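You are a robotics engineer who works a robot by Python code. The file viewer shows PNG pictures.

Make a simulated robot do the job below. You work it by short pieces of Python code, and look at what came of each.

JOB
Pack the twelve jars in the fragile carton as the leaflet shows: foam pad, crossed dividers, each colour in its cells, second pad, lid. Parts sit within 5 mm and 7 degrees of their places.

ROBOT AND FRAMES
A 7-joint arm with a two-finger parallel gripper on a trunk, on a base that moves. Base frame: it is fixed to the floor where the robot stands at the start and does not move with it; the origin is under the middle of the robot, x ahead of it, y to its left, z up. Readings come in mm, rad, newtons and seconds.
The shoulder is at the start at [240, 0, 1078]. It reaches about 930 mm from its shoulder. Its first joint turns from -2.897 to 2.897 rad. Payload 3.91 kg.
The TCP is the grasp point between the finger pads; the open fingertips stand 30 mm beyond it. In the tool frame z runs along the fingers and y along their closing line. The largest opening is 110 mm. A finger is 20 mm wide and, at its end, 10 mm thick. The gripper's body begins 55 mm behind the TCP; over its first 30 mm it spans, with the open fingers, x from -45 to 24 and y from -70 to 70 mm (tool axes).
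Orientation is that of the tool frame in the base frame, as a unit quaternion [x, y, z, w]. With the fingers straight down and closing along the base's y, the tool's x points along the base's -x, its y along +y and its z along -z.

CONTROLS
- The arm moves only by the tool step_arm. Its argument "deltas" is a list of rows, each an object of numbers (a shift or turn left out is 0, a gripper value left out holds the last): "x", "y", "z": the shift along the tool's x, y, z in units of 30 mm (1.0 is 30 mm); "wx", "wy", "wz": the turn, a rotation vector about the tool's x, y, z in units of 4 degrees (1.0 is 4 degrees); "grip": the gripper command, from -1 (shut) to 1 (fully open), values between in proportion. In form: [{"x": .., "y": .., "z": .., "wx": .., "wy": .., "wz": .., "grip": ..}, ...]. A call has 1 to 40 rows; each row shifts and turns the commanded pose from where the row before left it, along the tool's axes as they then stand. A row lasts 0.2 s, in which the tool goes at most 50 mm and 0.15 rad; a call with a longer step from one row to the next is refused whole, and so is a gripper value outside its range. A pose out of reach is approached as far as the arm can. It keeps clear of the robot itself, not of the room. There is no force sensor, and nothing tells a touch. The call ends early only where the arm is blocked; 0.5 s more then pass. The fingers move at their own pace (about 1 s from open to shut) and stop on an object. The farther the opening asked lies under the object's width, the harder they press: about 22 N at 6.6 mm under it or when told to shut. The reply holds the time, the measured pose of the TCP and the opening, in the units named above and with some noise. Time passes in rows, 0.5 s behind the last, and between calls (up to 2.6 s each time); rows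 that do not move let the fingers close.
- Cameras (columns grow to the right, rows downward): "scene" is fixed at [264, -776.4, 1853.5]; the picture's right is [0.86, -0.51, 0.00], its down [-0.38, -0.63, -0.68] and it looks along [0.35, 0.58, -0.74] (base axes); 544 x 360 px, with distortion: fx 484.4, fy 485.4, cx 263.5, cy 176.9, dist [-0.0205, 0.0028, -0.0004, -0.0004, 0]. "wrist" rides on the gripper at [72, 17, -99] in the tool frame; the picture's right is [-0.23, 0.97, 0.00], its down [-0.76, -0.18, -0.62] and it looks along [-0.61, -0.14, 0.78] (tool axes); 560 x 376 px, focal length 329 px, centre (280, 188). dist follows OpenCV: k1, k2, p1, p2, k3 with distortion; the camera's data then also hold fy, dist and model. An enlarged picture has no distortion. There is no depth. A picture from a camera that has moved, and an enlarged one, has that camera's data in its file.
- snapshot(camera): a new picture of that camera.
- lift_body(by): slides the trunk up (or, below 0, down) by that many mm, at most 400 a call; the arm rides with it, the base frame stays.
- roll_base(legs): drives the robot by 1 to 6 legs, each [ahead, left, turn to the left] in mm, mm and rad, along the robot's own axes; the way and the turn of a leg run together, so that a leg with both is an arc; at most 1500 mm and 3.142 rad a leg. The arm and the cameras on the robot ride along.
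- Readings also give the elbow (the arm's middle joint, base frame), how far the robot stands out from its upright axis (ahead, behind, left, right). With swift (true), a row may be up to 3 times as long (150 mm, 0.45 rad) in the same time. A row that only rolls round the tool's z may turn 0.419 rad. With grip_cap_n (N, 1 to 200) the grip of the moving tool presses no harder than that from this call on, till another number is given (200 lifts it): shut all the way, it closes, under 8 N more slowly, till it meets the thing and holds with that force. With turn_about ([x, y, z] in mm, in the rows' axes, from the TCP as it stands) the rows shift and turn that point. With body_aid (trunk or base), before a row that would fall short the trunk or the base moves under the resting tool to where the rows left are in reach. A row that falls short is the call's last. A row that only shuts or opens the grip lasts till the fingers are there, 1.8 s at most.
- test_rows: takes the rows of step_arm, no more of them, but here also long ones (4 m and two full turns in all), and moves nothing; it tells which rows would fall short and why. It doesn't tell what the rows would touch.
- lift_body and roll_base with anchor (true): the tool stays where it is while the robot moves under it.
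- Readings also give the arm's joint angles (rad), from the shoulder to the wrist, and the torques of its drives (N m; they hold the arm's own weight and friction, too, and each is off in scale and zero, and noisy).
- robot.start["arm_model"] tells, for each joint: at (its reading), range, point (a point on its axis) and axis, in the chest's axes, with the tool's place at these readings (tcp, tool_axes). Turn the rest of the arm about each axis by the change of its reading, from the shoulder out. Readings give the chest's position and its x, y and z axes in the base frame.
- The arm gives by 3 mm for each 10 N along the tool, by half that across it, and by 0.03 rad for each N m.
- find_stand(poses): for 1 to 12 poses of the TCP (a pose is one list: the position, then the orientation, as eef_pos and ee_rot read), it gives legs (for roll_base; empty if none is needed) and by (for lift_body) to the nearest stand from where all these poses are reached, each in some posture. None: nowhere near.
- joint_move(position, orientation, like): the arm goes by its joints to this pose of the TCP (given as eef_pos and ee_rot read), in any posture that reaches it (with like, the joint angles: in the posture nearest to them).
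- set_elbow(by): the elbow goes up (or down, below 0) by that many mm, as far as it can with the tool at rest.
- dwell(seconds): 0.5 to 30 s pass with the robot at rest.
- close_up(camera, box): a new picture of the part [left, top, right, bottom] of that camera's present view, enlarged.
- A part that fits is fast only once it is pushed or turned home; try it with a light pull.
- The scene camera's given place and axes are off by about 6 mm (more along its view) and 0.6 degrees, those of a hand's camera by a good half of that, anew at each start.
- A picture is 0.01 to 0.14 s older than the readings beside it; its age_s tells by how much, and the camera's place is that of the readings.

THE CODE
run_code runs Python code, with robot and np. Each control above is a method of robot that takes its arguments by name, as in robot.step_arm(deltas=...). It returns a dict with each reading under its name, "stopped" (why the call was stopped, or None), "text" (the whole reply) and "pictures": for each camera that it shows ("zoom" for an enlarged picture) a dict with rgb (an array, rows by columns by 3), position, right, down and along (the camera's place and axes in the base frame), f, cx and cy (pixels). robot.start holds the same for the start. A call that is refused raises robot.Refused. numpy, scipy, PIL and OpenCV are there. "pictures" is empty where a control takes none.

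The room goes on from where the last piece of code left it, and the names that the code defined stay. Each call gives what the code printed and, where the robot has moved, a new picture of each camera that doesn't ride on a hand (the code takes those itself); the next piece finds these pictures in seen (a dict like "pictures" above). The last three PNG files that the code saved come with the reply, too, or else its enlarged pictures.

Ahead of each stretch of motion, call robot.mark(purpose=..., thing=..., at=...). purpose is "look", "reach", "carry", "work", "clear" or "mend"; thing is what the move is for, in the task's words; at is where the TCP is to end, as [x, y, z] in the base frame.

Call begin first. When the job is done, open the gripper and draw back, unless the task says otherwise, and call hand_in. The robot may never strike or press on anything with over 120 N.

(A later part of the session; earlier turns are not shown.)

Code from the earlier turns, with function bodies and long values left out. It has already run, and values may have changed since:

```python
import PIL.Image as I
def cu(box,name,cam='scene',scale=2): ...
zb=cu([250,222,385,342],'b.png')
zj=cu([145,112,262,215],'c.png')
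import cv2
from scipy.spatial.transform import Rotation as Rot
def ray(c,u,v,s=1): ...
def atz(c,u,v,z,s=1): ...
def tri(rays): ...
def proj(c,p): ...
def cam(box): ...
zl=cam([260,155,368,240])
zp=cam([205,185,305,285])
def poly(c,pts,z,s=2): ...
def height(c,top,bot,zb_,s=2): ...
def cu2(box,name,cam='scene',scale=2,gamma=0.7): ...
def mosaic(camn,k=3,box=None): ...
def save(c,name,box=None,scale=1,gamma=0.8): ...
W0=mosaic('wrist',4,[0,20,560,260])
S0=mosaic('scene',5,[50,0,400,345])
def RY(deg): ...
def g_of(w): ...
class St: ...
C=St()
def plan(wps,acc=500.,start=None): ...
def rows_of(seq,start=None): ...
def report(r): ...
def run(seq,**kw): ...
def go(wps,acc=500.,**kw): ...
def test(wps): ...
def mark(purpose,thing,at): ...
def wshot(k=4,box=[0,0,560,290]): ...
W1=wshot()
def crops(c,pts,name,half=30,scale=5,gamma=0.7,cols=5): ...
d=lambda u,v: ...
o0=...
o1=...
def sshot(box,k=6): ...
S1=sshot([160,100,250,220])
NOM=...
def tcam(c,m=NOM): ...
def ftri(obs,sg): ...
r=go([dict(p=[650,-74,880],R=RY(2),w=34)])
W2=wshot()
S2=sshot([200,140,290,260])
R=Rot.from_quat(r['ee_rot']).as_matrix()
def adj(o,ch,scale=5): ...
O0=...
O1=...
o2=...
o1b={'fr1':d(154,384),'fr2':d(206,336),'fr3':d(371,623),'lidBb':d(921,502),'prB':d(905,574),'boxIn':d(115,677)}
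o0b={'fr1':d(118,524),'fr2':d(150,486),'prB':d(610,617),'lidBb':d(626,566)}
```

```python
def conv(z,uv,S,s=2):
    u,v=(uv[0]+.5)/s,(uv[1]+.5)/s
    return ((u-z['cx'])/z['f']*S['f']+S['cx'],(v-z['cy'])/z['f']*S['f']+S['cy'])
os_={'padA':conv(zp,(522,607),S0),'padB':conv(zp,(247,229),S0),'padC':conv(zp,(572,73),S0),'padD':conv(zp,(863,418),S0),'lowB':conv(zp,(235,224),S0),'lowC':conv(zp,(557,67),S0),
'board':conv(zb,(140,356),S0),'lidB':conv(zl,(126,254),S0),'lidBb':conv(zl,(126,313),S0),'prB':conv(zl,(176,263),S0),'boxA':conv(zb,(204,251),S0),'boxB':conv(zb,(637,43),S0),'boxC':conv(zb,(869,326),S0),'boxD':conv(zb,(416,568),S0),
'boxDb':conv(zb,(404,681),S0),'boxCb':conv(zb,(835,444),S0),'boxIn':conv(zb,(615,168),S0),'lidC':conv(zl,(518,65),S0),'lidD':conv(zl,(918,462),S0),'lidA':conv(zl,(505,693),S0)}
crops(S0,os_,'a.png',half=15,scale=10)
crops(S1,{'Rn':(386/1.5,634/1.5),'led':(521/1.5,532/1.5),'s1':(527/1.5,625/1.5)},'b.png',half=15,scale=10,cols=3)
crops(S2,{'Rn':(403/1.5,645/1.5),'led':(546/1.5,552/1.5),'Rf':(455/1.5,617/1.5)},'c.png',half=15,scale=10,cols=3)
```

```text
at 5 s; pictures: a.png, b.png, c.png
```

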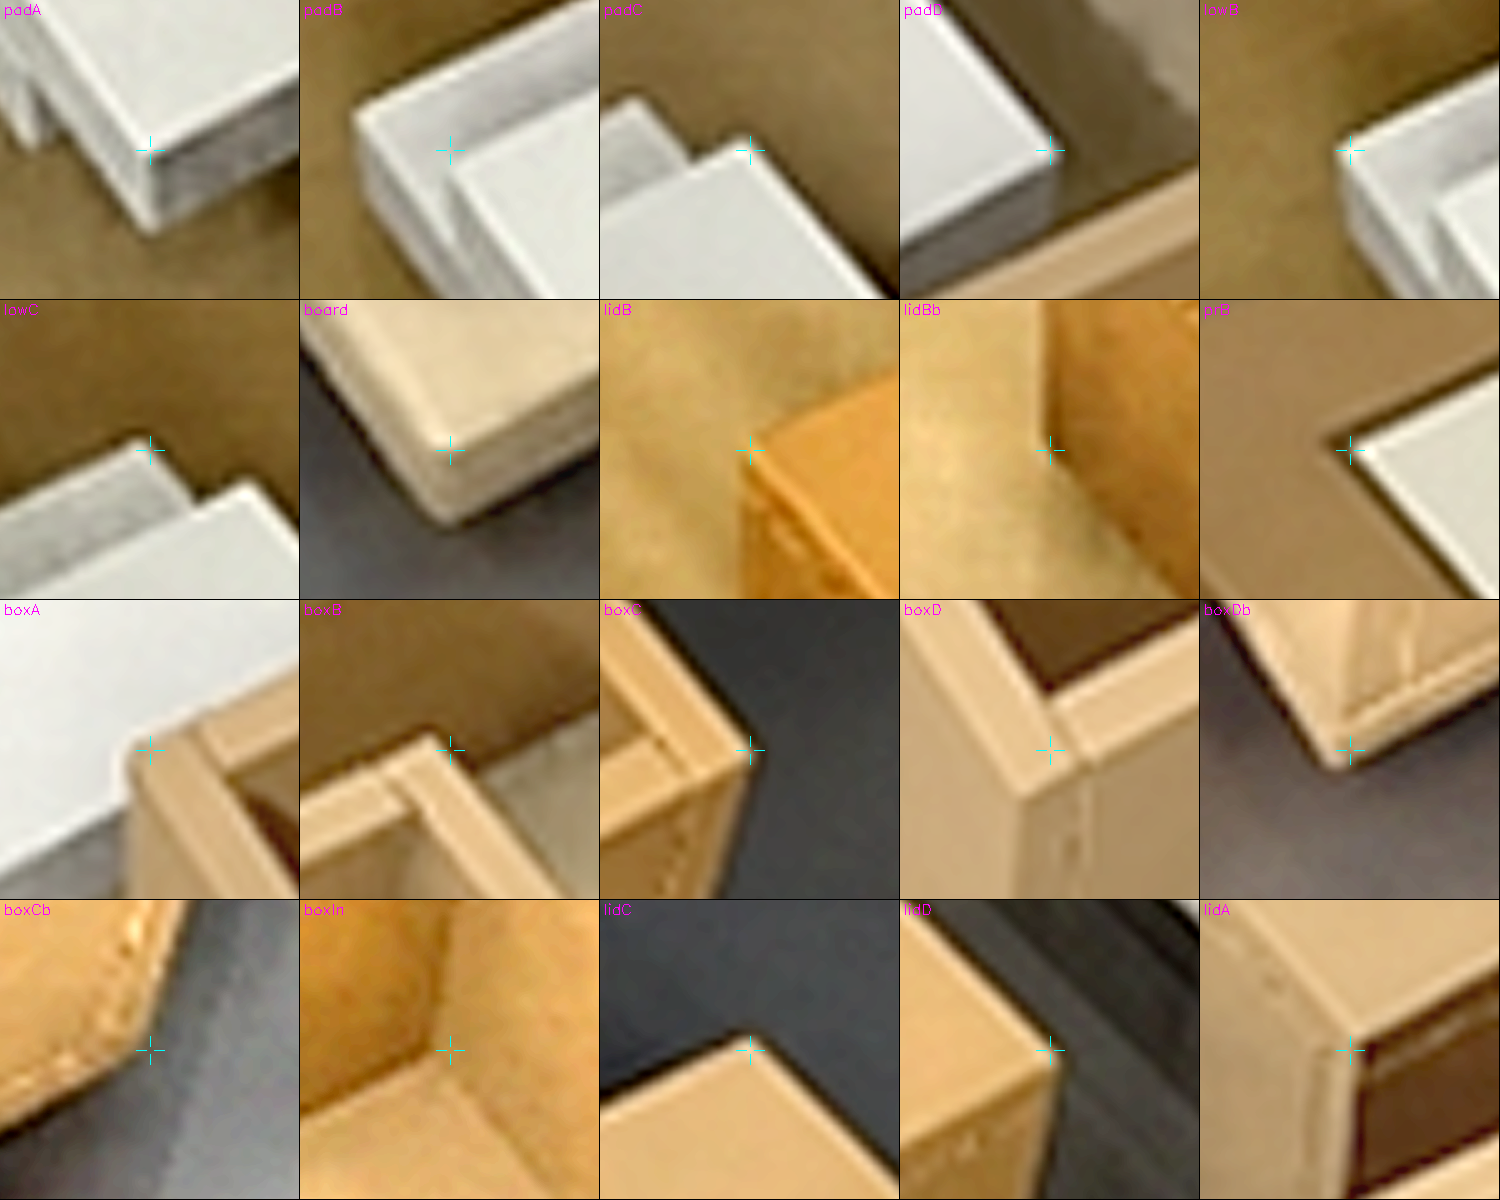

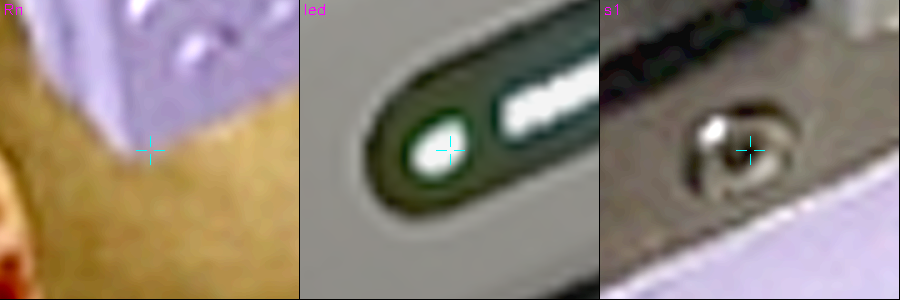

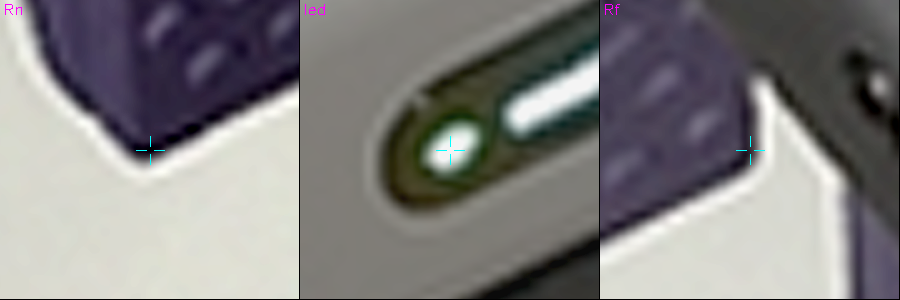

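```python
from scipy.optimize import least_squares
O2=adj(o2,{'padA':(147,152),'padC':(447,152),'padD':(746,157),'lowC':(1050,152),'lidB':(1362,158),'fr1':(148,454),'fr2':(450,458),'fr3':(754,387),'Rn':(1043,441),'Ln':(1345,441),'Lf':(154,740),'lidBb':(460,749),'boxAb':(745,738),'boxIn':(1052,752)})
O1.update(adj(o1b,{'fr1':(150,156),'fr2':(447,154),'fr3':(762,85),'lidBb':(1060,148),'prB':(1328,158),'boxIn':(1655,153)}))
O0.update(adj(o0b,{'fr1':(143,153),'fr2':(455,143),'prB':(710,138),'lidBb':(1042,136)}))
O0.update({'Rn':(1606,295),'Ln':(667,493),'Lf':(730.5,619)}); O1.update({'Rn':(1428,412.3),'Ln':(817.1,541.5),'Lf':(872,670)})
OS=adj(os_,{'padA':(152,155),'padB':(450,168),'padC':(743,136),'padD':(1060,155),'lowB':(1337,148),'lowC':(140,437),'board':(447,452),'lidB':(745,448),'lidBb':(1043,452),'prB':(1355,448),'boxA':(124,750),'boxB':(432,733),'boxC':(750,752),'boxD':(1022,798),'boxDb':(1335,773),'boxCb':(135,1052),'boxIn':(430,1055),'lidC':(750,1034),'lidD':(1060,1058),'lidA':(1355,1045)},10)
OS['led']=(410/1.3,589/1.3)
OS1=adj({'Rn':(386/1.5,634/1.5),'led':(521/1.5,532/1.5)},{'Rn':(130,163),'led':(438,149)},10)
OS2=adj({'Rn':(403/1.5,645/1.5),'led':(546/1.5,552/1.5),'Rf':(455/1.5,617/1.5)},{'Rn':(143,168),'led':(453,149),'Rf':(757,165)},10)
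def ortho(m):
    A=np.stack([m['right'],m['down'],m['along']],1); U,_,Vt=np.linalg.svd(A); return U@Vt
RN=ortho(NOM)
def read_pose(c):
    rd=c['read']; return np.array(rd['eef_pos']),Rot.from_quat(rd['ee_rot']).as_matrix()
def mk(c,p,Rm): return dict(position=p,right=Rm[:,0],down=Rm[:,1],along=Rm[:,2],f=c['f'],cx=c['cx'],cy=c['cy'],rgb=c['rgb'])
def rv(x): return Rot.from_rotvec(np.radians(x)).as_matrix()
TOOLPTS=['Rn','Ln','Lf','Rf','led']
def BA(stations,verbose=True):
    # stations: list of (wrist view, obs, scene view or None, obs)
    names=sorted({k for s in stations for o in (s[1],s[3]) if o for k in o if k not in TOOLPTS})
    names=[k for k in names if sum((k in o) for s in stations for o in (s[1],s[3]) if o)>=2]
    X=[]
    for k in names: X.append(tri([ray(v,*o[k]) for s in stations for v,o in ((s[0],s[1]),(s[2],s[3])) if o and k in o])[0])
    n=len(stations)
    x0=np.r_[np.zeros(12),[9.5,0.8,30,29.3],[0,-70,-80],np.zeros(7*n),np.ravel(X)]
    RS=ortho(S0)
    def unpack(x):
        mp=NOM['position']+RN@x[0:3]; mR=RN@rv(x[3:6]); sp=S0['position']+RS@x[6:9]; sR=RS@rv(x[9:12])
        T=[]
        for i,s in enumerate(stations):
            p,R=read_pose(s[0]); e=x[19+7*i:26+7*i]; T.append((p+e[:3],rv(e[3:6])@R,s[0]['read']['gripper_width']+e[6]))
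        return mp,mR,sp,sR,T,dict(zip(names,x[19+7*n:].reshape(-1,3)))
    def res(x,show=False):
        mp,mR,sp,sR,T,P=unpack(x); a,b,c1,c2=x[12:16]
        r=list(x[0:3]/[4,4,12])+list(x[3:6]/0.4)+list(x[6:9]/[7,7,20])+list(x[9:12]/0.6)+[(c1-30)/0.3,(c2-29.5)/0.5,(a-9.7)/0.5]
        for i,s in enumerate(stations):
            p,R,w=T[i]; e=x[19+7*i:26+7*i]
            r+=list(e/[0.8,0.8,0.8,.12,.12,.12,0.3])
            pc=p+R@NOM['position']; r+=list((pc-s[0]['position'])/1.0)+list(np.degrees(Rot.from_matrix(R@RN@ortho(s[0]).T).as_rotvec())/0.12)
            tp={'Rn':(a,w/2+b,c1),'Ln':(a,-w/2-b,c1),'Lf':(-a,-w/2-b,c2),'Rf':(-a,w/2+b,c2),'led':x[16:19]}
            for v,o,cm,sg in ((s[0],s[1],mk(s[0],p+R@mp,R@mR),1.0),(s[2],s[3],mk(s[2],sp,sR) if s[2] else None,0.7)):
                for k,uv in (o or {}).items():
                    if k in tp: q=p+R@np.array(tp[k]); sg2=1.5*sg
                    elif k in P: q=P[k]; sg2=sg
                    else: continue
                    e2=proj(cm,q)-uv; r+=list(e2/sg2)
                    if show and np.linalg.norm(e2)>1.5: print(' ',i,v['cam'],k,e2)
        return np.array(r)
    sol=least_squares(res,x0,loss='soft_l1',f_scale=2.)
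    x=sol.x; sd=np.sqrt(np.diag(np.linalg.inv(sol.jac.T@sol.jac)))
    if verbose:
        res(x,True); print('cost',sol.cost,'wrist',x[:6],sd[:6],'\nscene',x[6:12],sd[6:12],'\nfinger',x[12:19]); print(x[19:19+7*n].reshape(-1,7))
    return unpack(x)
stations=[(W0,O0,S0,OS),(W1,O1,S1,OS1),(W2,O2,S2,OS2)]
mp,mR,sp,sR,T,PT=BA(stations)
print(mp)
for k,v in PT.items(): print(k,v)
```

```text
0 scene boxIn [-1.13 81.22]
  1 wrist boxIn [ 6.   -1.32]
  2 wrist boxIn [-0.75 21.97]
cost 299.9714680737618 wrist [ -1.78   2.13 -12.72   0.04   0.06  -0.07] [0.43 0.51 0.83 0.17 0.14 0.1 ] 
scene [-0.25  4.87 -3.83  0.86  0.05  0.54] [3.94 4.59 3.89 0.21 0.18 0.12] 
finger [  9.7    1.12  29.95  29.67   7.83 -58.54 -89.34]
[[ 0.4  -0.03 -0.3   0.05  0.05 -0.09  0.19]
 [ 0.13  0.29 -1.2  -0.06  0.01  0.06 -0.02]
 [-0.07 -0.66 -0.4  -0.09 -0.1   0.07 -0.17]]
[  78.5    16.69 -110.28]
board [ 569.51 -196.33  758.79]
boxA [ 591.67 -213.12  845.32]
boxAb [ 592.11 -214.14  749.29]
boxIn [ 741.54 -296.    821.93]
fr1 [ 626.87 -213.9   802.96]
fr2 [ 626.62 -213.2   767.11]
fr3 [ 773.58 -218.38  767.51]
lidB [761.9   45.85 792.39]
lidBb [761.82  45.85 760.92]
lowB [577.9   30.79 781.77]
lowC [728.22  34.39 782.58]
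padA [ 583.31 -185.19  789.33]
padB [578.39  18.89 789.08]
padC [728.5   22.45 790.61]
padD [ 733.92 -181.34  790.25]
prB [774.62  32.09 792.94]
at 5 s; pictures: none, as the robot has not moved
```

```python
OS['boxInB']=OS.pop('boxIn')
mp,mR,sp,sR,T,PT=BA(stations)
print(mp)
for k,v in PT.items(): print(k,v)
SC=lambda S: mk(S,sp,sR)
def WC(c,pose=None):
    p,R=pose[:2] if pose is not None else best_pose(c)
    return mk(c,p+R@mp,R@mR)
Sc=SC(S0)
for ks,z in [(['boxA','boxB','boxC','boxD'],PT['boxA'][2]),(['lidA','lidB','lidC','lidD'],PT['lidB'][2]),(['padA','padB','padC','padD'],PT['padA'][2])]:
    poly(Sc,[OS[k] for k in ks],z,1)
```

```text
cost 14.077438131160864 wrist [ -1.93   2.1  -11.65   0.09   0.11  -0.04] [0.42 0.51 0.8  0.17 0.14 0.1 ] 
scene [-2.15 -1.17 -4.52  0.6   0.14  0.45] [3.92 4.31 3.86 0.2  0.17 0.11] 
finger [  9.64   0.88  29.95  29.7    7.29 -57.08 -88.75]
[[ 0.23 -0.11 -0.21  0.01  0.01 -0.06  0.02]
 [ 0.14  0.43 -1.18 -0.1  -0.01  0.04 -0.02]
 [ 0.07 -0.77 -0.56  0.   -0.03  0.05 -0.  ]]
[  77.9    16.39 -109.42]
board [ 570.01 -196.2   757.92]
boxA [ 592.07 -212.66  844.76]
boxAb [ 592.44 -213.47  748.84]
boxIn [ 803.15 -385.39  751.2 ]
fr1 [ 627.08 -213.18  802.54]
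fr2 [ 626.77 -212.37  766.9 ]
fr3 [ 774.09 -218.41  765.96]
lidB [762.48  45.88 791.34]
lidBb [762.38  45.92 759.83]
lowB [578.36  30.83 780.81]
lowC [728.76  34.43 781.56]
padA [ 583.77 -184.92  788.56]
padB [578.87  18.95 788.11]
padC [729.06  22.47 789.58]
padD [ 734.37 -181.24  789.08]
prB [775.16  32.14 791.93]
[[ 592.03 -212.69  844.76]
 [ 809.19 -219.8   844.76]
 [ 803.09 -383.8   844.76]
 [ 586.39 -376.74  844.76]]
 len [217.28 164.12 216.82 164.14] ang [ -1.87 -92.13 178.13  88.03] ctr [ 697.68 -298.26  844.76]
[[ 767.41 -179.27  791.34]
 [ 762.36   45.74  791.34]
 [ 934.77   50.98  791.34]
 [ 939.98 -174.71  791.34]]
 len [225.07 172.49 225.74 172.62] ang [  91.29    1.74  -88.68 -178.48] ctr [851.13 -64.32 791.34]
[[ 583.98 -184.85  788.56]
 [ 578.81   18.62  788.56]
 [ 729.59   23.49  788.56]
 [ 734.42 -181.03  788.56]]
 len [203.54 150.86 204.58 150.49] ang [  91.45    1.85  -88.65 -178.55] ctr [656.7  -80.94 788.56]
at 5 s; pictures: none, as the robot has not moved
```

```python
from scipy.ndimage import map_coordinates,gaussian_filter
def prep(c):
    key=id(c['rgb'])
    if key not in _PC: _PC[key]=(c['rgb'],np.stack([gaussian_filter((c['rgb'][...,i]/255.)**0.7*255,0.8) for i in range(3)],-1).astype(np.float32))
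    return _PC[key][1]
_PC={}
def find_edges(c,uv,nrm,half=8,pol=0,thr=1.5,chan=None):
    im=prep(c); t=np.arange(-half,half+0.01,0.25); out=[];ok=[]
    for p,n in zip(uv,nrm):
        tg=np.array([-n[1],n[0]])
        if not(half+3<p[0]<im.shape[1]-half-3 and half+3<p[1]<im.shape[0]-half-3): out.append(p);ok.append(False);continue
        prof=0
        for s in (-2,-1,0,1,2):
            q=p+t[:,None]*n+s*tg; prof=prof+np.stack([map_coordinates(im[...,i],[q[:,1],q[:,0]],order=1) for i in range(3)],-1)/5
        g=np.gradient(prof,t,axis=0)
        if chan is not None: m=g@np.array(chan,float); m=m*pol if pol else abs(m)
        else: m=np.linalg.norm(g,axis=1)/1.73 if pol==0 else pol*g.mean(1)
        m=gaussian_filter(m,2); j=np.argmax(m)
        good=m[j]>thr and 1<j<len(t)-2
        tt=t[j]+(0.25*0.5*(m[j-1]-m[j+1])/(m[j-1]-2*m[j]+m[j+1]-1e-9) if good else 0)
        out.append(p+tt*n);ok.append(good)
    return np.array(out),np.array(ok)
def circ_pts(ctr,r,ang):
    return np.array(ctr)+r*np.stack([np.cos(ang),np.sin(ang),0*ang],1)
def circ_edges(c,ctr,r,half=8,ang=None,**kw):
    if ang is None: ang=np.linspace(0,2*np.pi,72,endpoint=False)
    uv=proj(c,circ_pts(ctr,r,ang)); t=proj(c,circ_pts(ctr,r,ang+0.01))-uv; n=np.stack([t[:,1],-t[:,0]],1); n/=np.linalg.norm(n,axis=1)[:,None]
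    n*=np.sign(np.sum(n*(uv-proj(c,ctr)),1))[:,None]
    e,ok=find_edges(c,uv,n,half,**kw); return e[ok]
def back(c,uv,z):
    uv=np.atleast_2d(uv); dd=((uv[:,0:1]-c['cx'])/c['f'])*c['right']+((uv[:,1:2]-c['cy'])/c['f'])*c['down']+c['along']
    return c['position']+dd*((z-c['position'][2])/dd[:,2:3])
def fit_circle(cams,ctr,r,fixz=False,fixr=False,halves=(10,5,3),**kw):
    x=np.r_[ctr,r].astype(float); x0=x.copy()
    for h in halves:
        E=[circ_edges(c,x[:3],x[3],h,**kw) for c in cams]
        def res(y): return np.concatenate([np.linalg.norm(back(c,e,y[2])[:,:2]-y[:2],axis=1)-y[3] for c,e in zip(cams,E) if len(e)]+[[(y[2]-x0[2])*(100 if fixz else 0.001),(y[3]-x0[3])*(100 if fixr else 0.001)]])
        s=least_squares(res,x,loss='cauchy',f_scale=0.2); x=s.x
    return x,float(np.median(abs(s.fun))),[len(e) for e in E]
Wc=[WC(v,T[i]) for i,v in enumerate([W0,W1,W2])]
for uv in (d(675,298),d(861,259)):
    c0=back(Wc[2],uv,788.8)[0]
    print(c0,fit_circle([Wc[2]],c0,13,fixz=True,pol=1),fit_circle([Wc[1]],c0,13,fixz=True,pol=1),fit_circle([SC(S2)],c0,13,fixz=True,pol=1,halves=(4,3)))
caps={'G0':(244,194),'Y1':(465,145),'Y2':(600,88),'Ga':(675,175),'Gb':(537,233),'R1':(394,292),'R2':(468,388),'Gc':(613,327),'Y4':(752,265),'R4':(835,359),'R3':(693,424),'Y3':(515,516)}
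for k in ['Y3','R2','R3','Gc','Y4']:
    pass
im=W1['rgb'].copy()
for k,uv in caps.items():
    p=back(Sc,conv(zj,uv,S0),830)[0]; print(k,p)
    for q in proj(Wc[1],circ_pts(p,20,np.linspace(0,6.28,60))): cv2.circle(im,(int(q[0]),int(q[1])),2,(0,255,255),-1)
save(im,'a.png',[1300,0,2240,900],1.3)
```

```text
[ 656.38 -103.04  788.8 ] (array([ 656.98, -103.18,  788.8 ,   12.99]), 0.03201673058222987, [71]) (array([ 657.03, -103.25,  788.8 ,   12.98]), 0.03547498712157626, [58]) (array([ 656.96, -103.09,  788.8 ,   13.  ]), 0.04234153430908005, [72])
[655.35 -59.17 788.8 ] (array([655.93, -59.21, 788.8 ,  13.  ]), 0.03994769579465629, [72]) (array([656.03, -59.24, 788.8 ,  13.  ]), 0.034361700533261264, [72]) (array([655.92, -59.1 , 788.8 ,  12.99]), 0.03041439254074696, [61])
G0 [566.07 348.98 830.  ]
Y1 [665.07 326.73 830.  ]
Y2 [735.66 329.73 830.  ]
Ga [737.09 258.58 830.  ]
Gb [666.88 256.96 830.  ]
R1 [596.87 255.97 830.  ]
R2 [598.96 186.12 830.  ]
Gc [668.37 186.56 830.  ]
Y4 [738.28 188.94 830.  ]
R4 [740.39 119.46 830.  ]
R3 [670.39 117.45 830.  ]
Y3 [583.53 109.79 830.  ]
at 5 s; pictures: a.png
```

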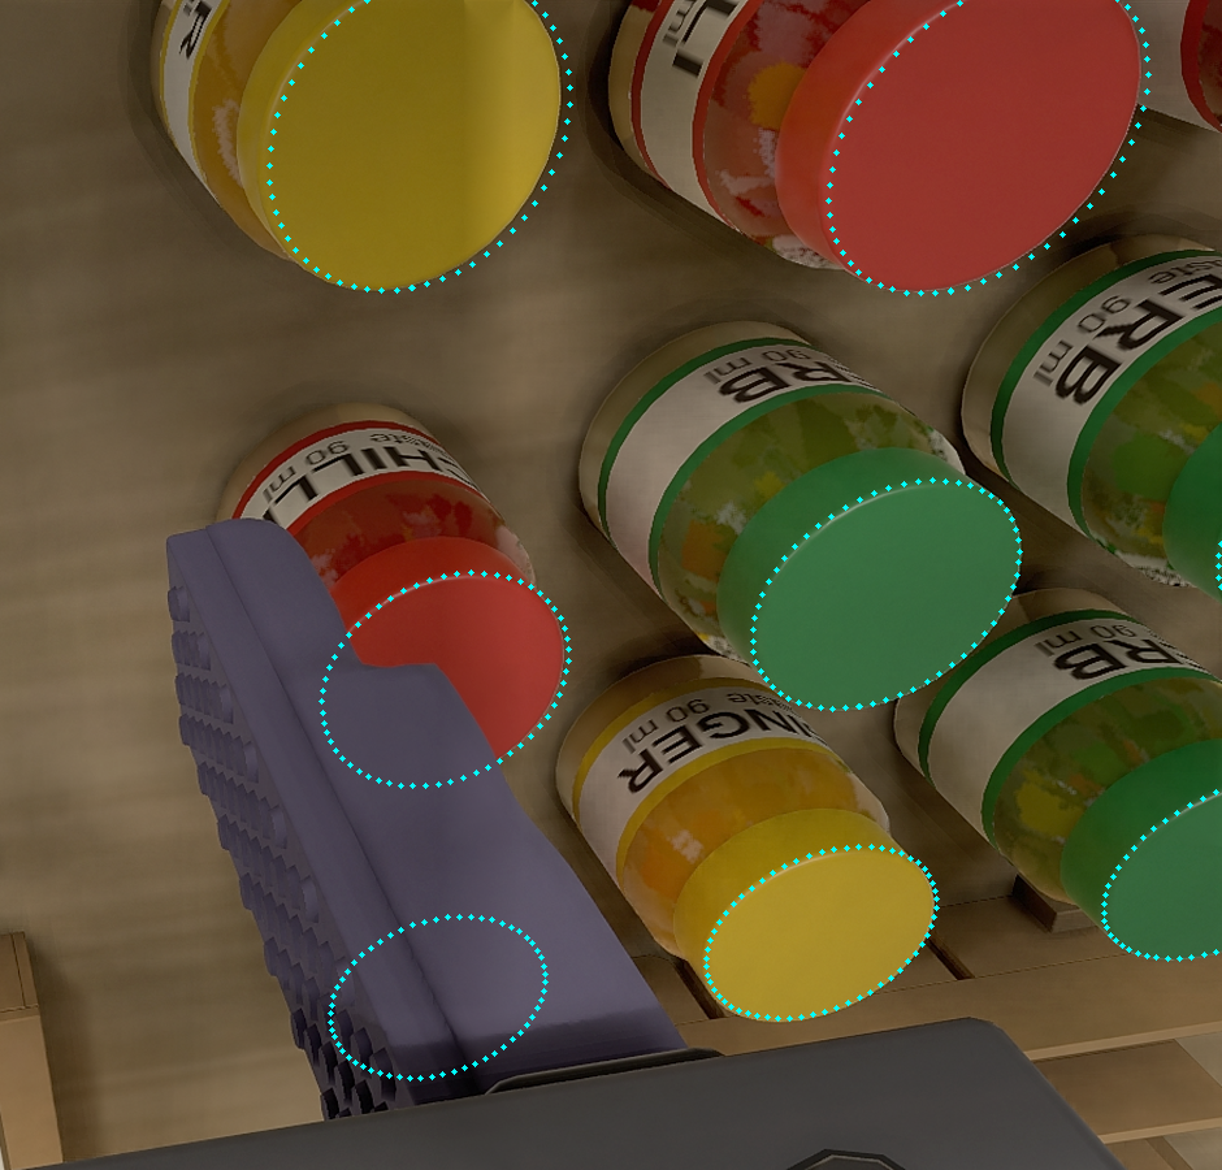

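```python
_plan0=plan
def plan(wps,acc=500.,start=None):
    # the opening is ordered in one step: at the row where the interpolated value has gone 'gf' of its way
    seq=_plan0(wps,acc,start); w=(C.w if start is None else start[2]); keys=[(w,0)]
    for q in wps:
        if 'w' in q and abs(q['w']-keys[-1][0])>1e-6: keys.append((q['w'],q.get('gf',0.0)))
    out=[];j=0
    for p,R,ww in seq:
        if j+1<len(keys):
            fr=(ww-keys[j][0])/(keys[j+1][0]-keys[j][0])
            if fr>keys[j+1][1]+1e-3 or fr>0.999: j+=1
        out.append((p,R,keys[j][0]))
    out[-1]=(out[-1][0],out[-1][1],keys[-1][0])
    return out
def best_pose(c):
    p,R=read_pose(c); Rc=ortho(c)@RN.T; pc=c['position']-Rc@NOM['position']
    Rm=Rot.from_matrix([R,Rc]).mean().as_matrix(); pc=c['position']-Rm@NOM['position']
    return (p+pc)/2,Rm
def yaw_of(R): return np.degrees(np.arctan2(-R[1,0],-R[0,0]))
def tilt_of(R): return np.degrees(Rot.from_matrix(R@RY(yaw_of(R)).T).as_rotvec())[:2]
mark('reach','foam pad',[656.5,-81.2,812.5])
r=go([dict(p=[657,-80.7,826],R=RY(1.5),w=34,v=120)])
W3=wshot(); save(W3,'a.png',[600,250,1700,950],1)
p,R=best_pose(W3); print(p,yaw_of(R),tilt_of(R)); c=WC(W3)
for h in ([656.98,-103.18,788.8],[655.93,-59.21,788.8]): print(fit_circle([c],h,13,fixr=True,pol=1,halves=(14,6,3)))
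```

```text
t 6.0 pos [655.2 -80.5 825.8] err [-1.8  0.2 -0.2] roterr [-0.23 -0.12 -0.01] w 33.7 stopped None
   q [-0.822, 1.709, 1.785, 2.079, 1.553, 1.314, 1.876] tau [-1.06, 14.24, -8.13, -0.21, -0.01, 0.24, -0.04] elbow [508.9, 237.7, 1121.9] chest [140.8, 0.1, 1079.7]
[655.7  -80.58 826.15] 1.3997354252915335 [-0.14 -0.12]
(array([ 656.13, -103.41,  789.32,   13.  ]), 0.04625276925881838, [52])
(array([655.16, -59.59, 789.09,  13.  ]), 0.05014483925923763, [59])
at 6 s; pictures: scene, a.png
```

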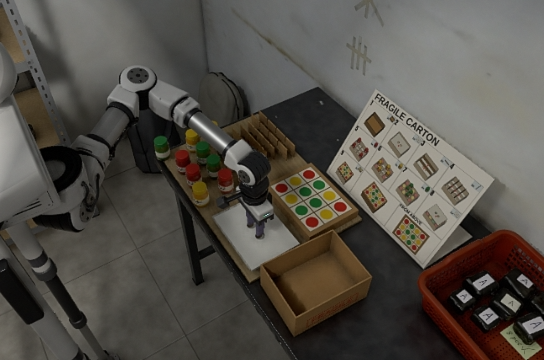

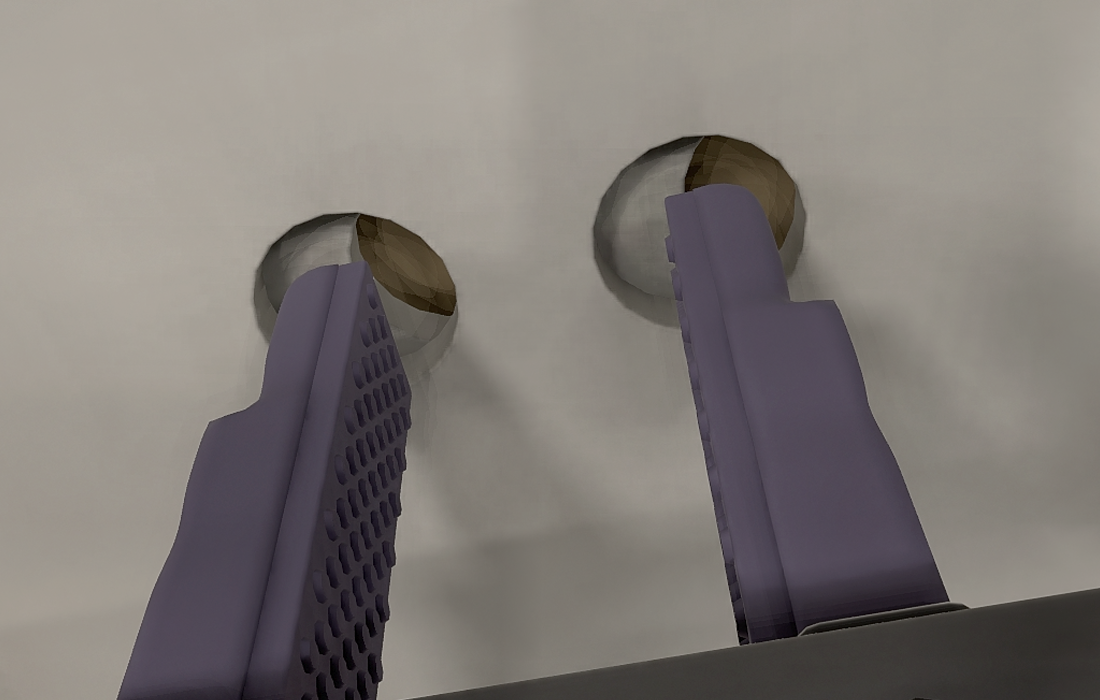

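```python
def grip(w,n=1,**kw): return run([(C.p,C.R,w)]*n,**kw)
seq=plan([dict(p=[657,-81.5,813],v=40)]); seq+= [seq[-1]]+[(seq[-1][0],seq[-1][1],0)]
r=run(seq)
W4=wshot(); save(W4,'a.png',[600,250,1700,950],1)
```

```text
t 7.6 pos [654.1 -82.2 813.3] err [-2.9 -0.7  0.3] roterr [-0.23 -0.12 -0.01] w 16.9 stopped None
   q [-0.81, 1.693, 1.812, 2.072, 1.58, 1.3, 1.869] tau [-0.77, 13.96, -7.9, -0.24, 0.0, 0.3, 0.01] elbow [511.5, 233.7, 1114.1] chest [140.7, 0.1, 1079.7]
at 8 s; pictures: scene, a.png
```

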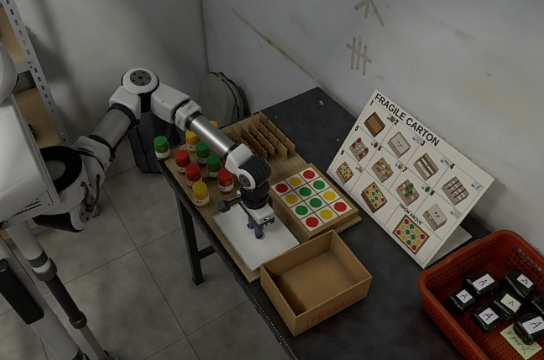

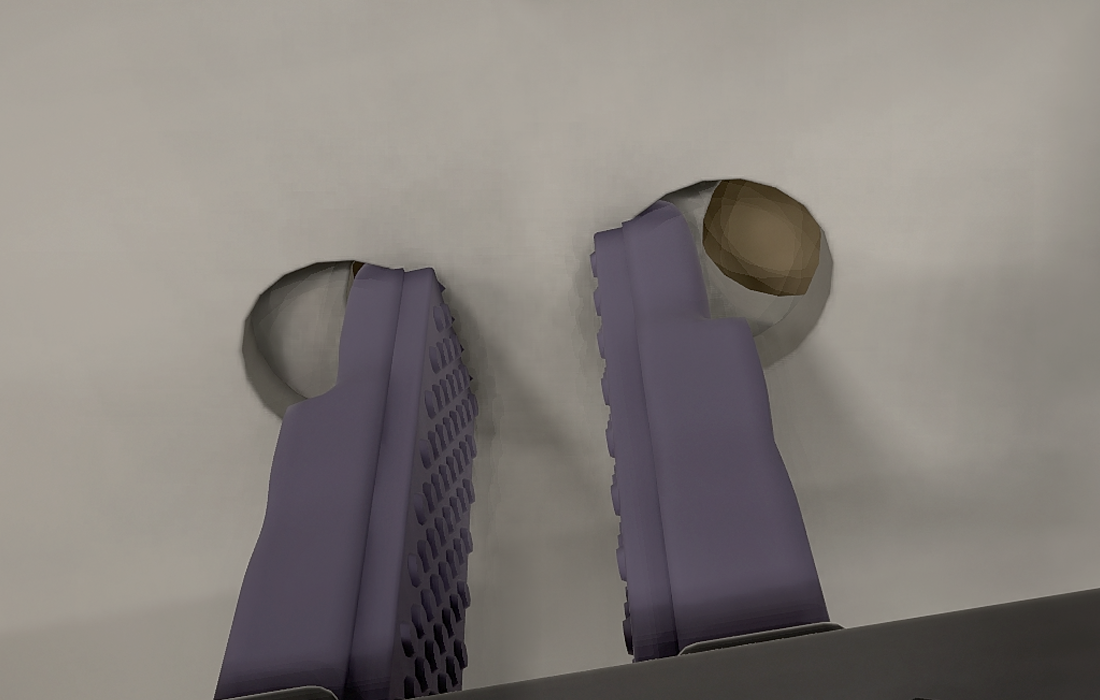

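```python
BOX=np.array([697.7,-298.3]); BYAW=-1.95
mark('carry','foam pad',[697.7,-298.3,784])
r=go([dict(p=[657,-81.5,905],v=120,r=35),dict(p=[698.5,-297.5,905],R=RY(88.1),v=200,r=12),dict(p=[698.5,-297.5,888],v=80)])
W5=wshot(); save(W5,'a.png',None,0.7)
S5=sshot([245,205,385,345]); save(S5,'b.png',None,1.4,0.7)
p,R=best_pose(W5); print(p,yaw_of(R),tilt_of(R))
```

```text
t 12.0 pos [ 698.7 -296.7  887.3] err [ 0.2  0.8 -0.7] roterr [-0.   -0.16  0.28] w 16.9 stopped None
   q [-0.215, 1.836, 1.792, 1.628, 1.314, 1.34, 0.246] tau [-0.5, 17.21, -8.14, -2.44, -0.07, 0.31, -0.04] elbow [588.0, 40.6, 1165.5] chest [140.7, 0.1, 1079.7]
[ 699.15 -296.44  886.7 ] 88.3092444557013 [-0.03 -0.1 ]
at 12 s; pictures: scene, a.png, b.png
```

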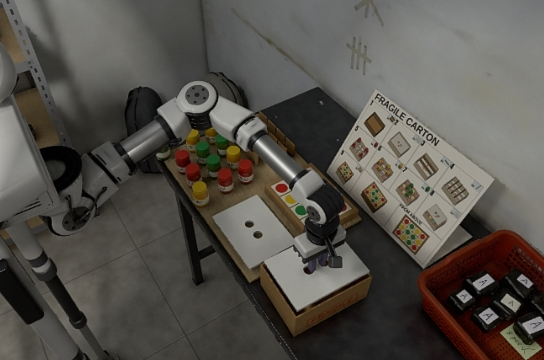

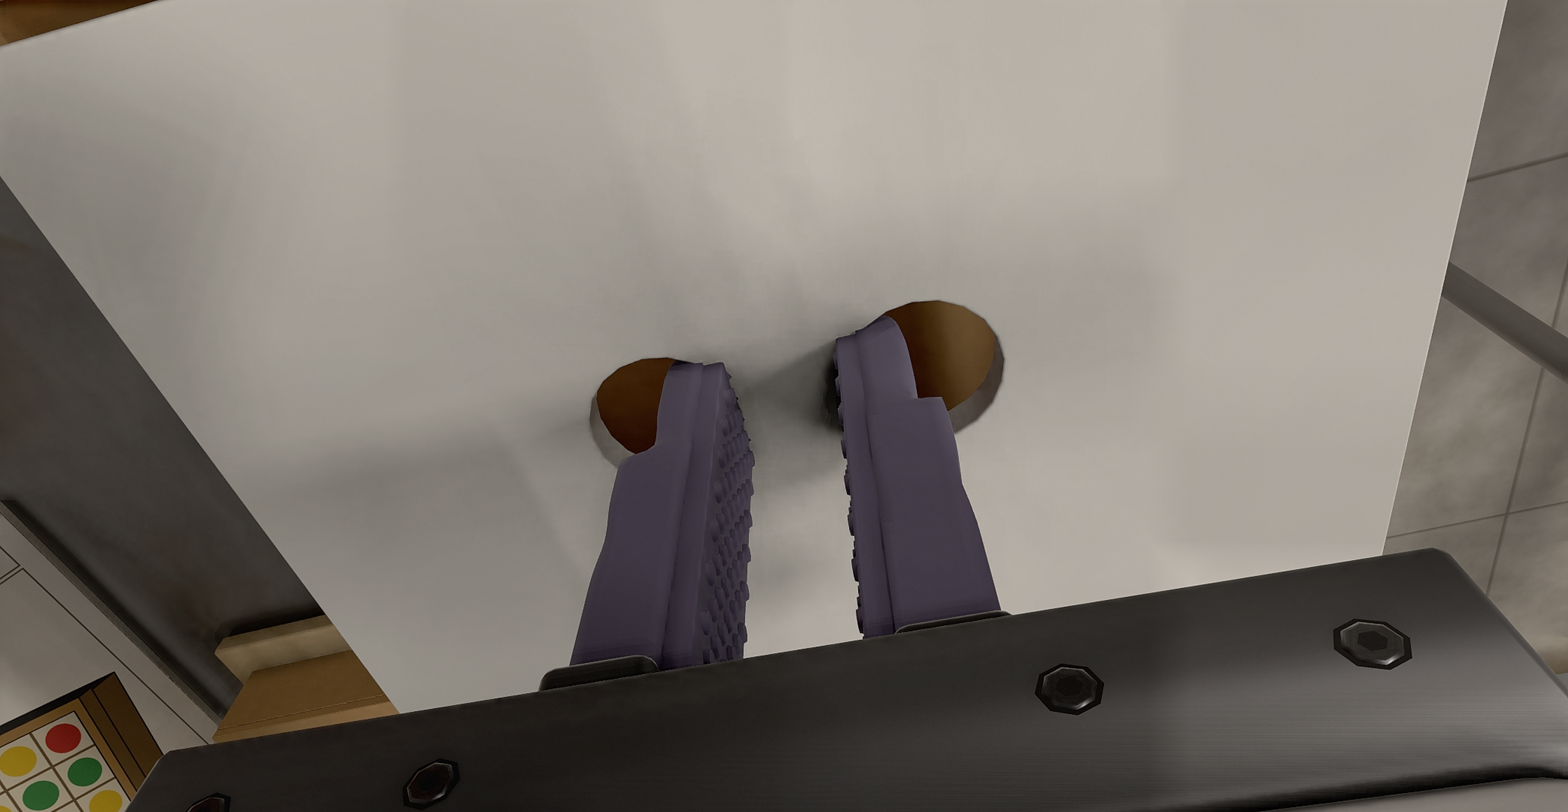

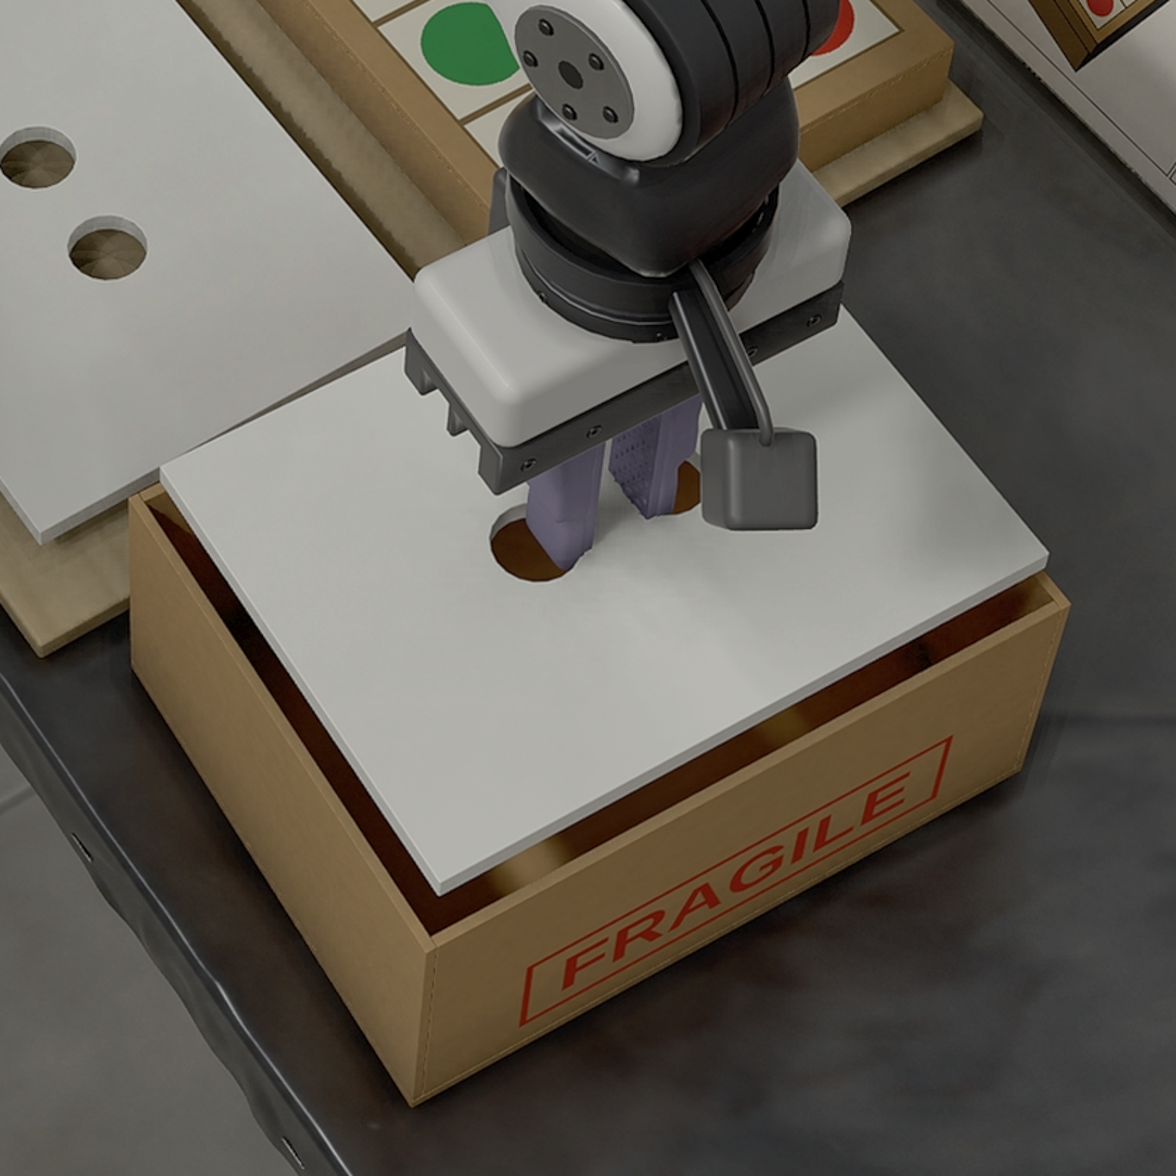

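```python
def seg_edges(c,A,B,half,n=24,rng=(0.04,0.96),**kw):
    s=np.linspace(*rng,n)[:,None]; uv=proj(c,A+s*(B-A)); t=uv[-1]-uv[0]; t/=np.linalg.norm(t); nr=np.array([t[1],-t[0]])
    e,ok=find_edges(c,uv,np.tile(nr,(n,1)),half,**kw); return e[ok]
def seg_res(c,A,B,e):
    a,b=proj(c,A),proj(c,B); t=(b-a)/np.linalg.norm(b-a); sc=((A+B)/2-c['position'])@c['along']/c['f']
    return ((e-a)@np.array([t[1],-t[0]]))*sc
def fit_segs(model,x0,sig,halves=(8,4,2.5),draw=None,fs=0.2,quiet=False):
    """model(x)-> list of (cam,A,B,opts)"""
    x=np.array(x0,float); x0=x.copy(); sig=np.array(sig,float)
    for h in halves:
        E=[seg_edges(c,A,B,h*o.get('hs',1),**{k:v for k,v in o.items() if k not in('hs','wt')}) for c,A,B,o in model(x)]
        def res(y): return np.concatenate([seg_res(c,A,B,e)*o.get('wt',1) for (c,A,B,o),e in zip(model(y),E) if len(e)])
        def rho(y):
            r=res(y); return np.r_[np.sign(r)*fs*np.sqrt(np.log1p((r/fs)**2)),(y-x0)/sig*0.3]
        s=least_squares(rho,x); x=s.x
    if not quiet: print('fit',x,'| seg med',[(round(float(np.median(seg_res(c,A,B,e))),2),len(e)) if len(e) else None for (c,A,B,o),e in zip(model(x),E)])
    if draw:
        for cam_,name,box,sc in draw:
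            overlay(cam_,[(A,B) for c,A,B,o in model(x) if c['rgb'] is cam_['rgb']],name,box,sc,pts=[e for (c,A,B,o),e in zip(model(x),E) if c['rgb'] is cam_['rgb']])
    return x
def overlay(c,segs,name,box=None,sc=1,pts=None,gamma=0.65):
    a=c['rgb']; 
    if box is None: box=[0,0,a.shape[1],a.shape[0]]
    M=np.array([[sc,0,-box[0]*sc],[0,sc,-box[1]*sc]],float)
    im=cv2.warpAffine((255*(a/255.)**gamma).astype(np.uint8),M,(int((box[2]-box[0])*sc),int((box[3]-box[1])*sc)),flags=cv2.INTER_CUBIC if sc>=1 else cv2.INTER_AREA)
    f=lambda uv:tuple(int(round(t*16)) for t in (np.array(uv)-box[:2])*sc)
    for A,B in segs:
        A=np.array(A,float);B=np.array(B,float); n=max(2,int(np.linalg.norm(proj(c,A)-proj(c,B))*sc/14))
        for s in range(n): cv2.line(im,f(proj(c,A+(B-A)*s/n)),f(proj(c,A+(B-A)*(s+0.4)/n)),(0,255,255),1,cv2.LINE_AA,4)
    for e in pts or []:
        for q in e: cv2.circle(im,f(q),24,(255,0,255),-1,cv2.LINE_AA,4)
    I.fromarray(im).save(name)
def rect(x,y,z,yaw,L,W,rx=0,ry=0):
    R=rv([0,0,yaw])@rv([rx,ry,0]); return [np.array([x,y,z])+R@np.array([a*L/2,b*W/2,0]) for a,b in((-1,1),(1,1),(1,-1),(-1,-1))]
def loop(P): return [(P[i],P[(i+1)%len(P)]) for i in range(len(P))]
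# carton from the first views
def m_box(x):
    o=rect(x[0],x[1],x[2],x[3],x[4],x[5]); i=rect(x[0],x[1],x[2],x[3],x[4]-2*x[6],x[5]-2*x[6]); b=rect(x[0],x[1],x[7],x[3],x[4],x[5]); out=[]
    for A,B in loop(o)+loop(i): out.append((Sc,A,B,dict(thr=0.8)))
    out+=[(Sc,b[2],b[3],{}),(Sc,b[3],b[0],{}),(Sc,o[0],b[0],{}),(Sc,o[2],b[2],{})]
    out+=[(Wc[1],o[0],o[1],dict(rng=(0.03,0.6),thr=0.8)),(Wc[1],i[0],i[1],dict(rng=(0.03,0.6),thr=0.8)),(Wc[2],o[0],o[1],dict(rng=(0.3,0.7),thr=0.8)),(Wc[2],i[0],i[1],dict(rng=(0.3,0.7),thr=0.8)),(Wc[2],b[0],b[1],dict(rng=(0.03,0.8),thr=0.8)),(Wc[0],o[0],o[1],dict(rng=(0.03,0.6),thr=0.8)),(Wc[0],i[0],i[1],dict(rng=(0.03,0.6),thr=0.8))]
    return out
xb=fit_segs(m_box,[697.7,-298.3,844.8,-1.95,217,164,3,749.5],[3,3,3,1,3,3,1,3],halves=(3,2.5,2),draw=[(Sc,'a.png',[1000,1100,1680,1720],1.7)])
c5=WC(W5); s5=SC(S5)
def m_pad(x):
    P=rect(x[0],x[1],x[2],x[3],204,151,x[4],x[5]); L=loop(P)
    return [(s5,*L[0],dict(rng=(0.03,0.3))),(s5,*L[1],dict(rng=(0.45,0.97))),(s5,*L[2],{}),(s5,*L[3],{}),(c5,*L[1],dict(rng=(0.1,0.8),hs=3)),(c5,*L[3],dict(rng=(0.2,0.9),hs=3)),(c5,*L[2],dict(rng=(0.02,0.15),hs=3))]
xp=fit_segs(m_pad,[699.15,-296.4,862.7,-1.7,0,0],[3,3,3,1,2,2],halves=(5,3,2),draw=[(s5,'b.png',None,1.4)])
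```

```text
fit [ 697.54 -298.41  844.95   -1.97  216.83  163.97    3.32  750.67] | seg med [(0.07, 23), (0.14, 24), (0.05, 24), (0.2, 24), (-0.02, 24), (-0.07, 24), (0.07, 24), (0.0, 24), (-0.05, 24), (-0.04, 24), (0.11, 23), (-0.05, 24), (-0.05, 24), (0.02, 24), (-0.01, 19), (0.01, 19), (0.23, 13), (-0.05, 21), (-0.02, 20)]
fit [ 699.15 -296.5   862.32   -1.79   -0.16   -0.13] | seg med [(0.1, 24), (0.3, 24), (-0.09, 24), (0.03, 24), (-0.15, 23), (-0.0, 21), (0.2, 15)]
at 12 s; pictures: a.png, b.png
```

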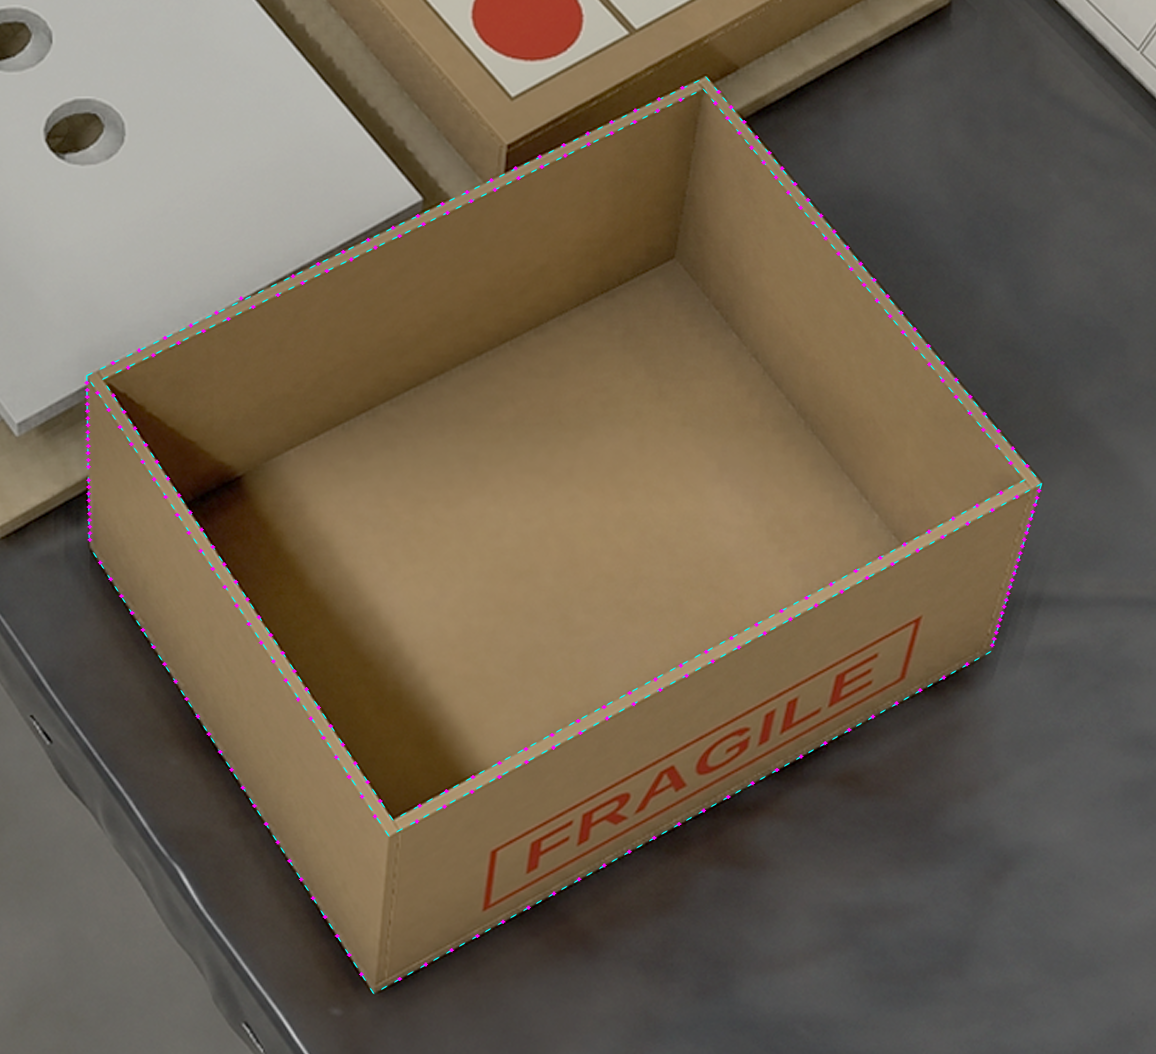

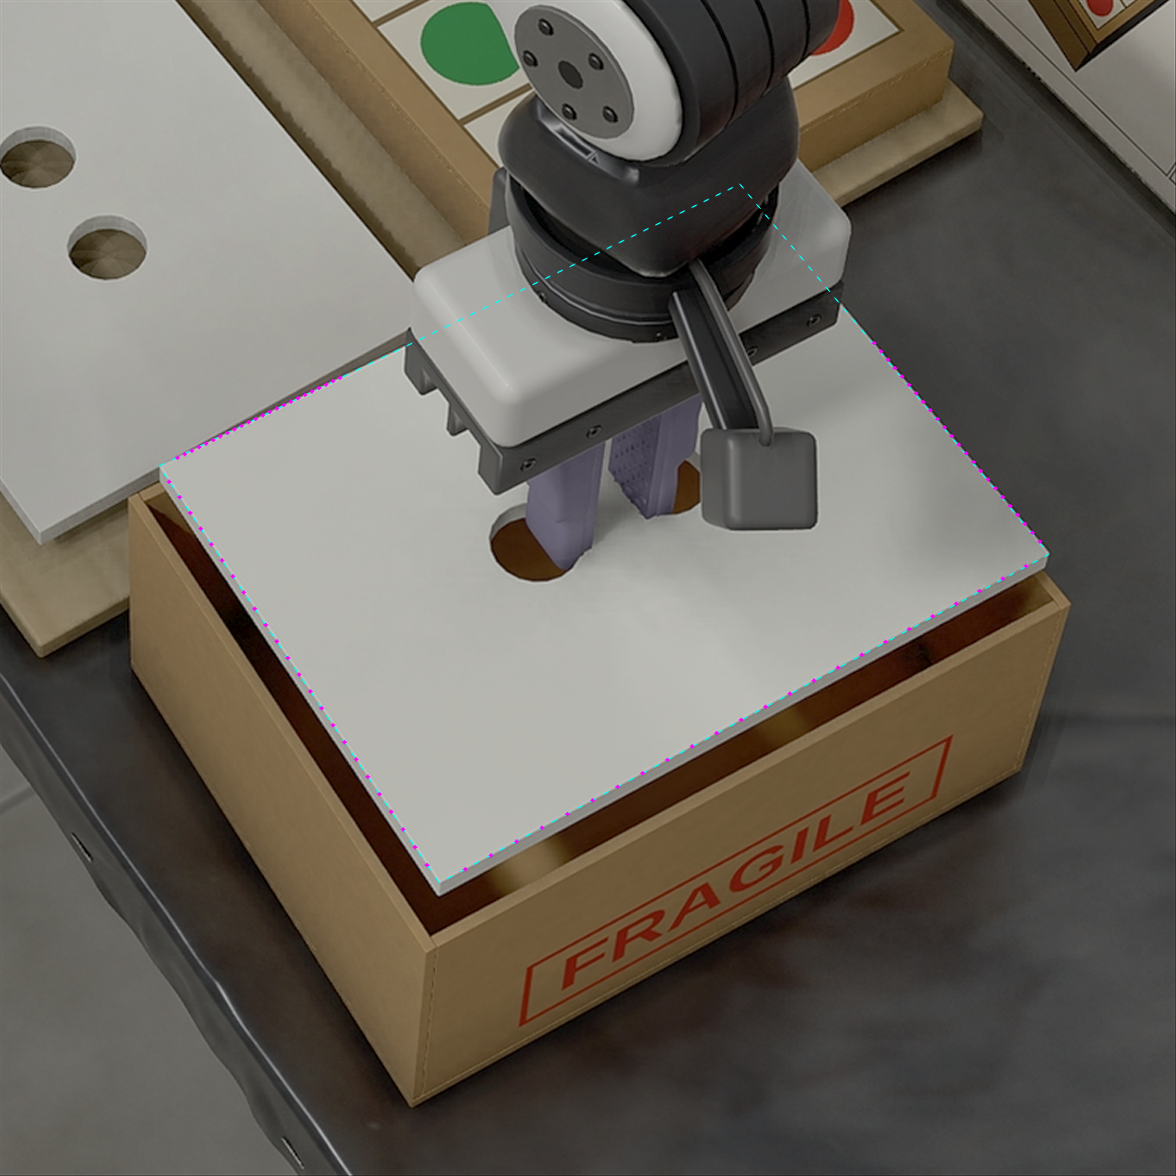

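```python
BOX=np.array([697.54,-298.41]); BYAW=-1.97
r=go([dict(p=[696.9,-299.4,882],R=RY(87.92),v=50,r=4),dict(p=[696.9,-299.4,797],v=90),dict(p=[696.9,-299.4,787.2],v=30)])
W6=wshot(); save(W6,'a.png',None,0.7)
S6=sshot([245,205,385,345]); save(S6,'b.png',None,1.4,0.7)
p,R=best_pose(W6); print(p,yaw_of(R),tilt_of(R))
```

```text
t 14.0 pos [ 696.5 -297.7  787.5] err [-0.4  1.7  0.3] roterr [-0.16 -0.16 -0.03] w 16.9 stopped None
   q [-0.171, 1.698, 1.923, 1.602, 1.449, 1.216, 0.222] tau [-1.25, 17.99, -8.37, -1.11, 0.05, 0.2, -0.01] elbow [600.1, 27.7, 1111.5] chest [140.8, -0.0, 1079.7]
[ 696.71 -298.57  787.22] 87.82587352603241 [-0.09 -0.12]
at 14 s; pictures: scene, a.png, b.png
```

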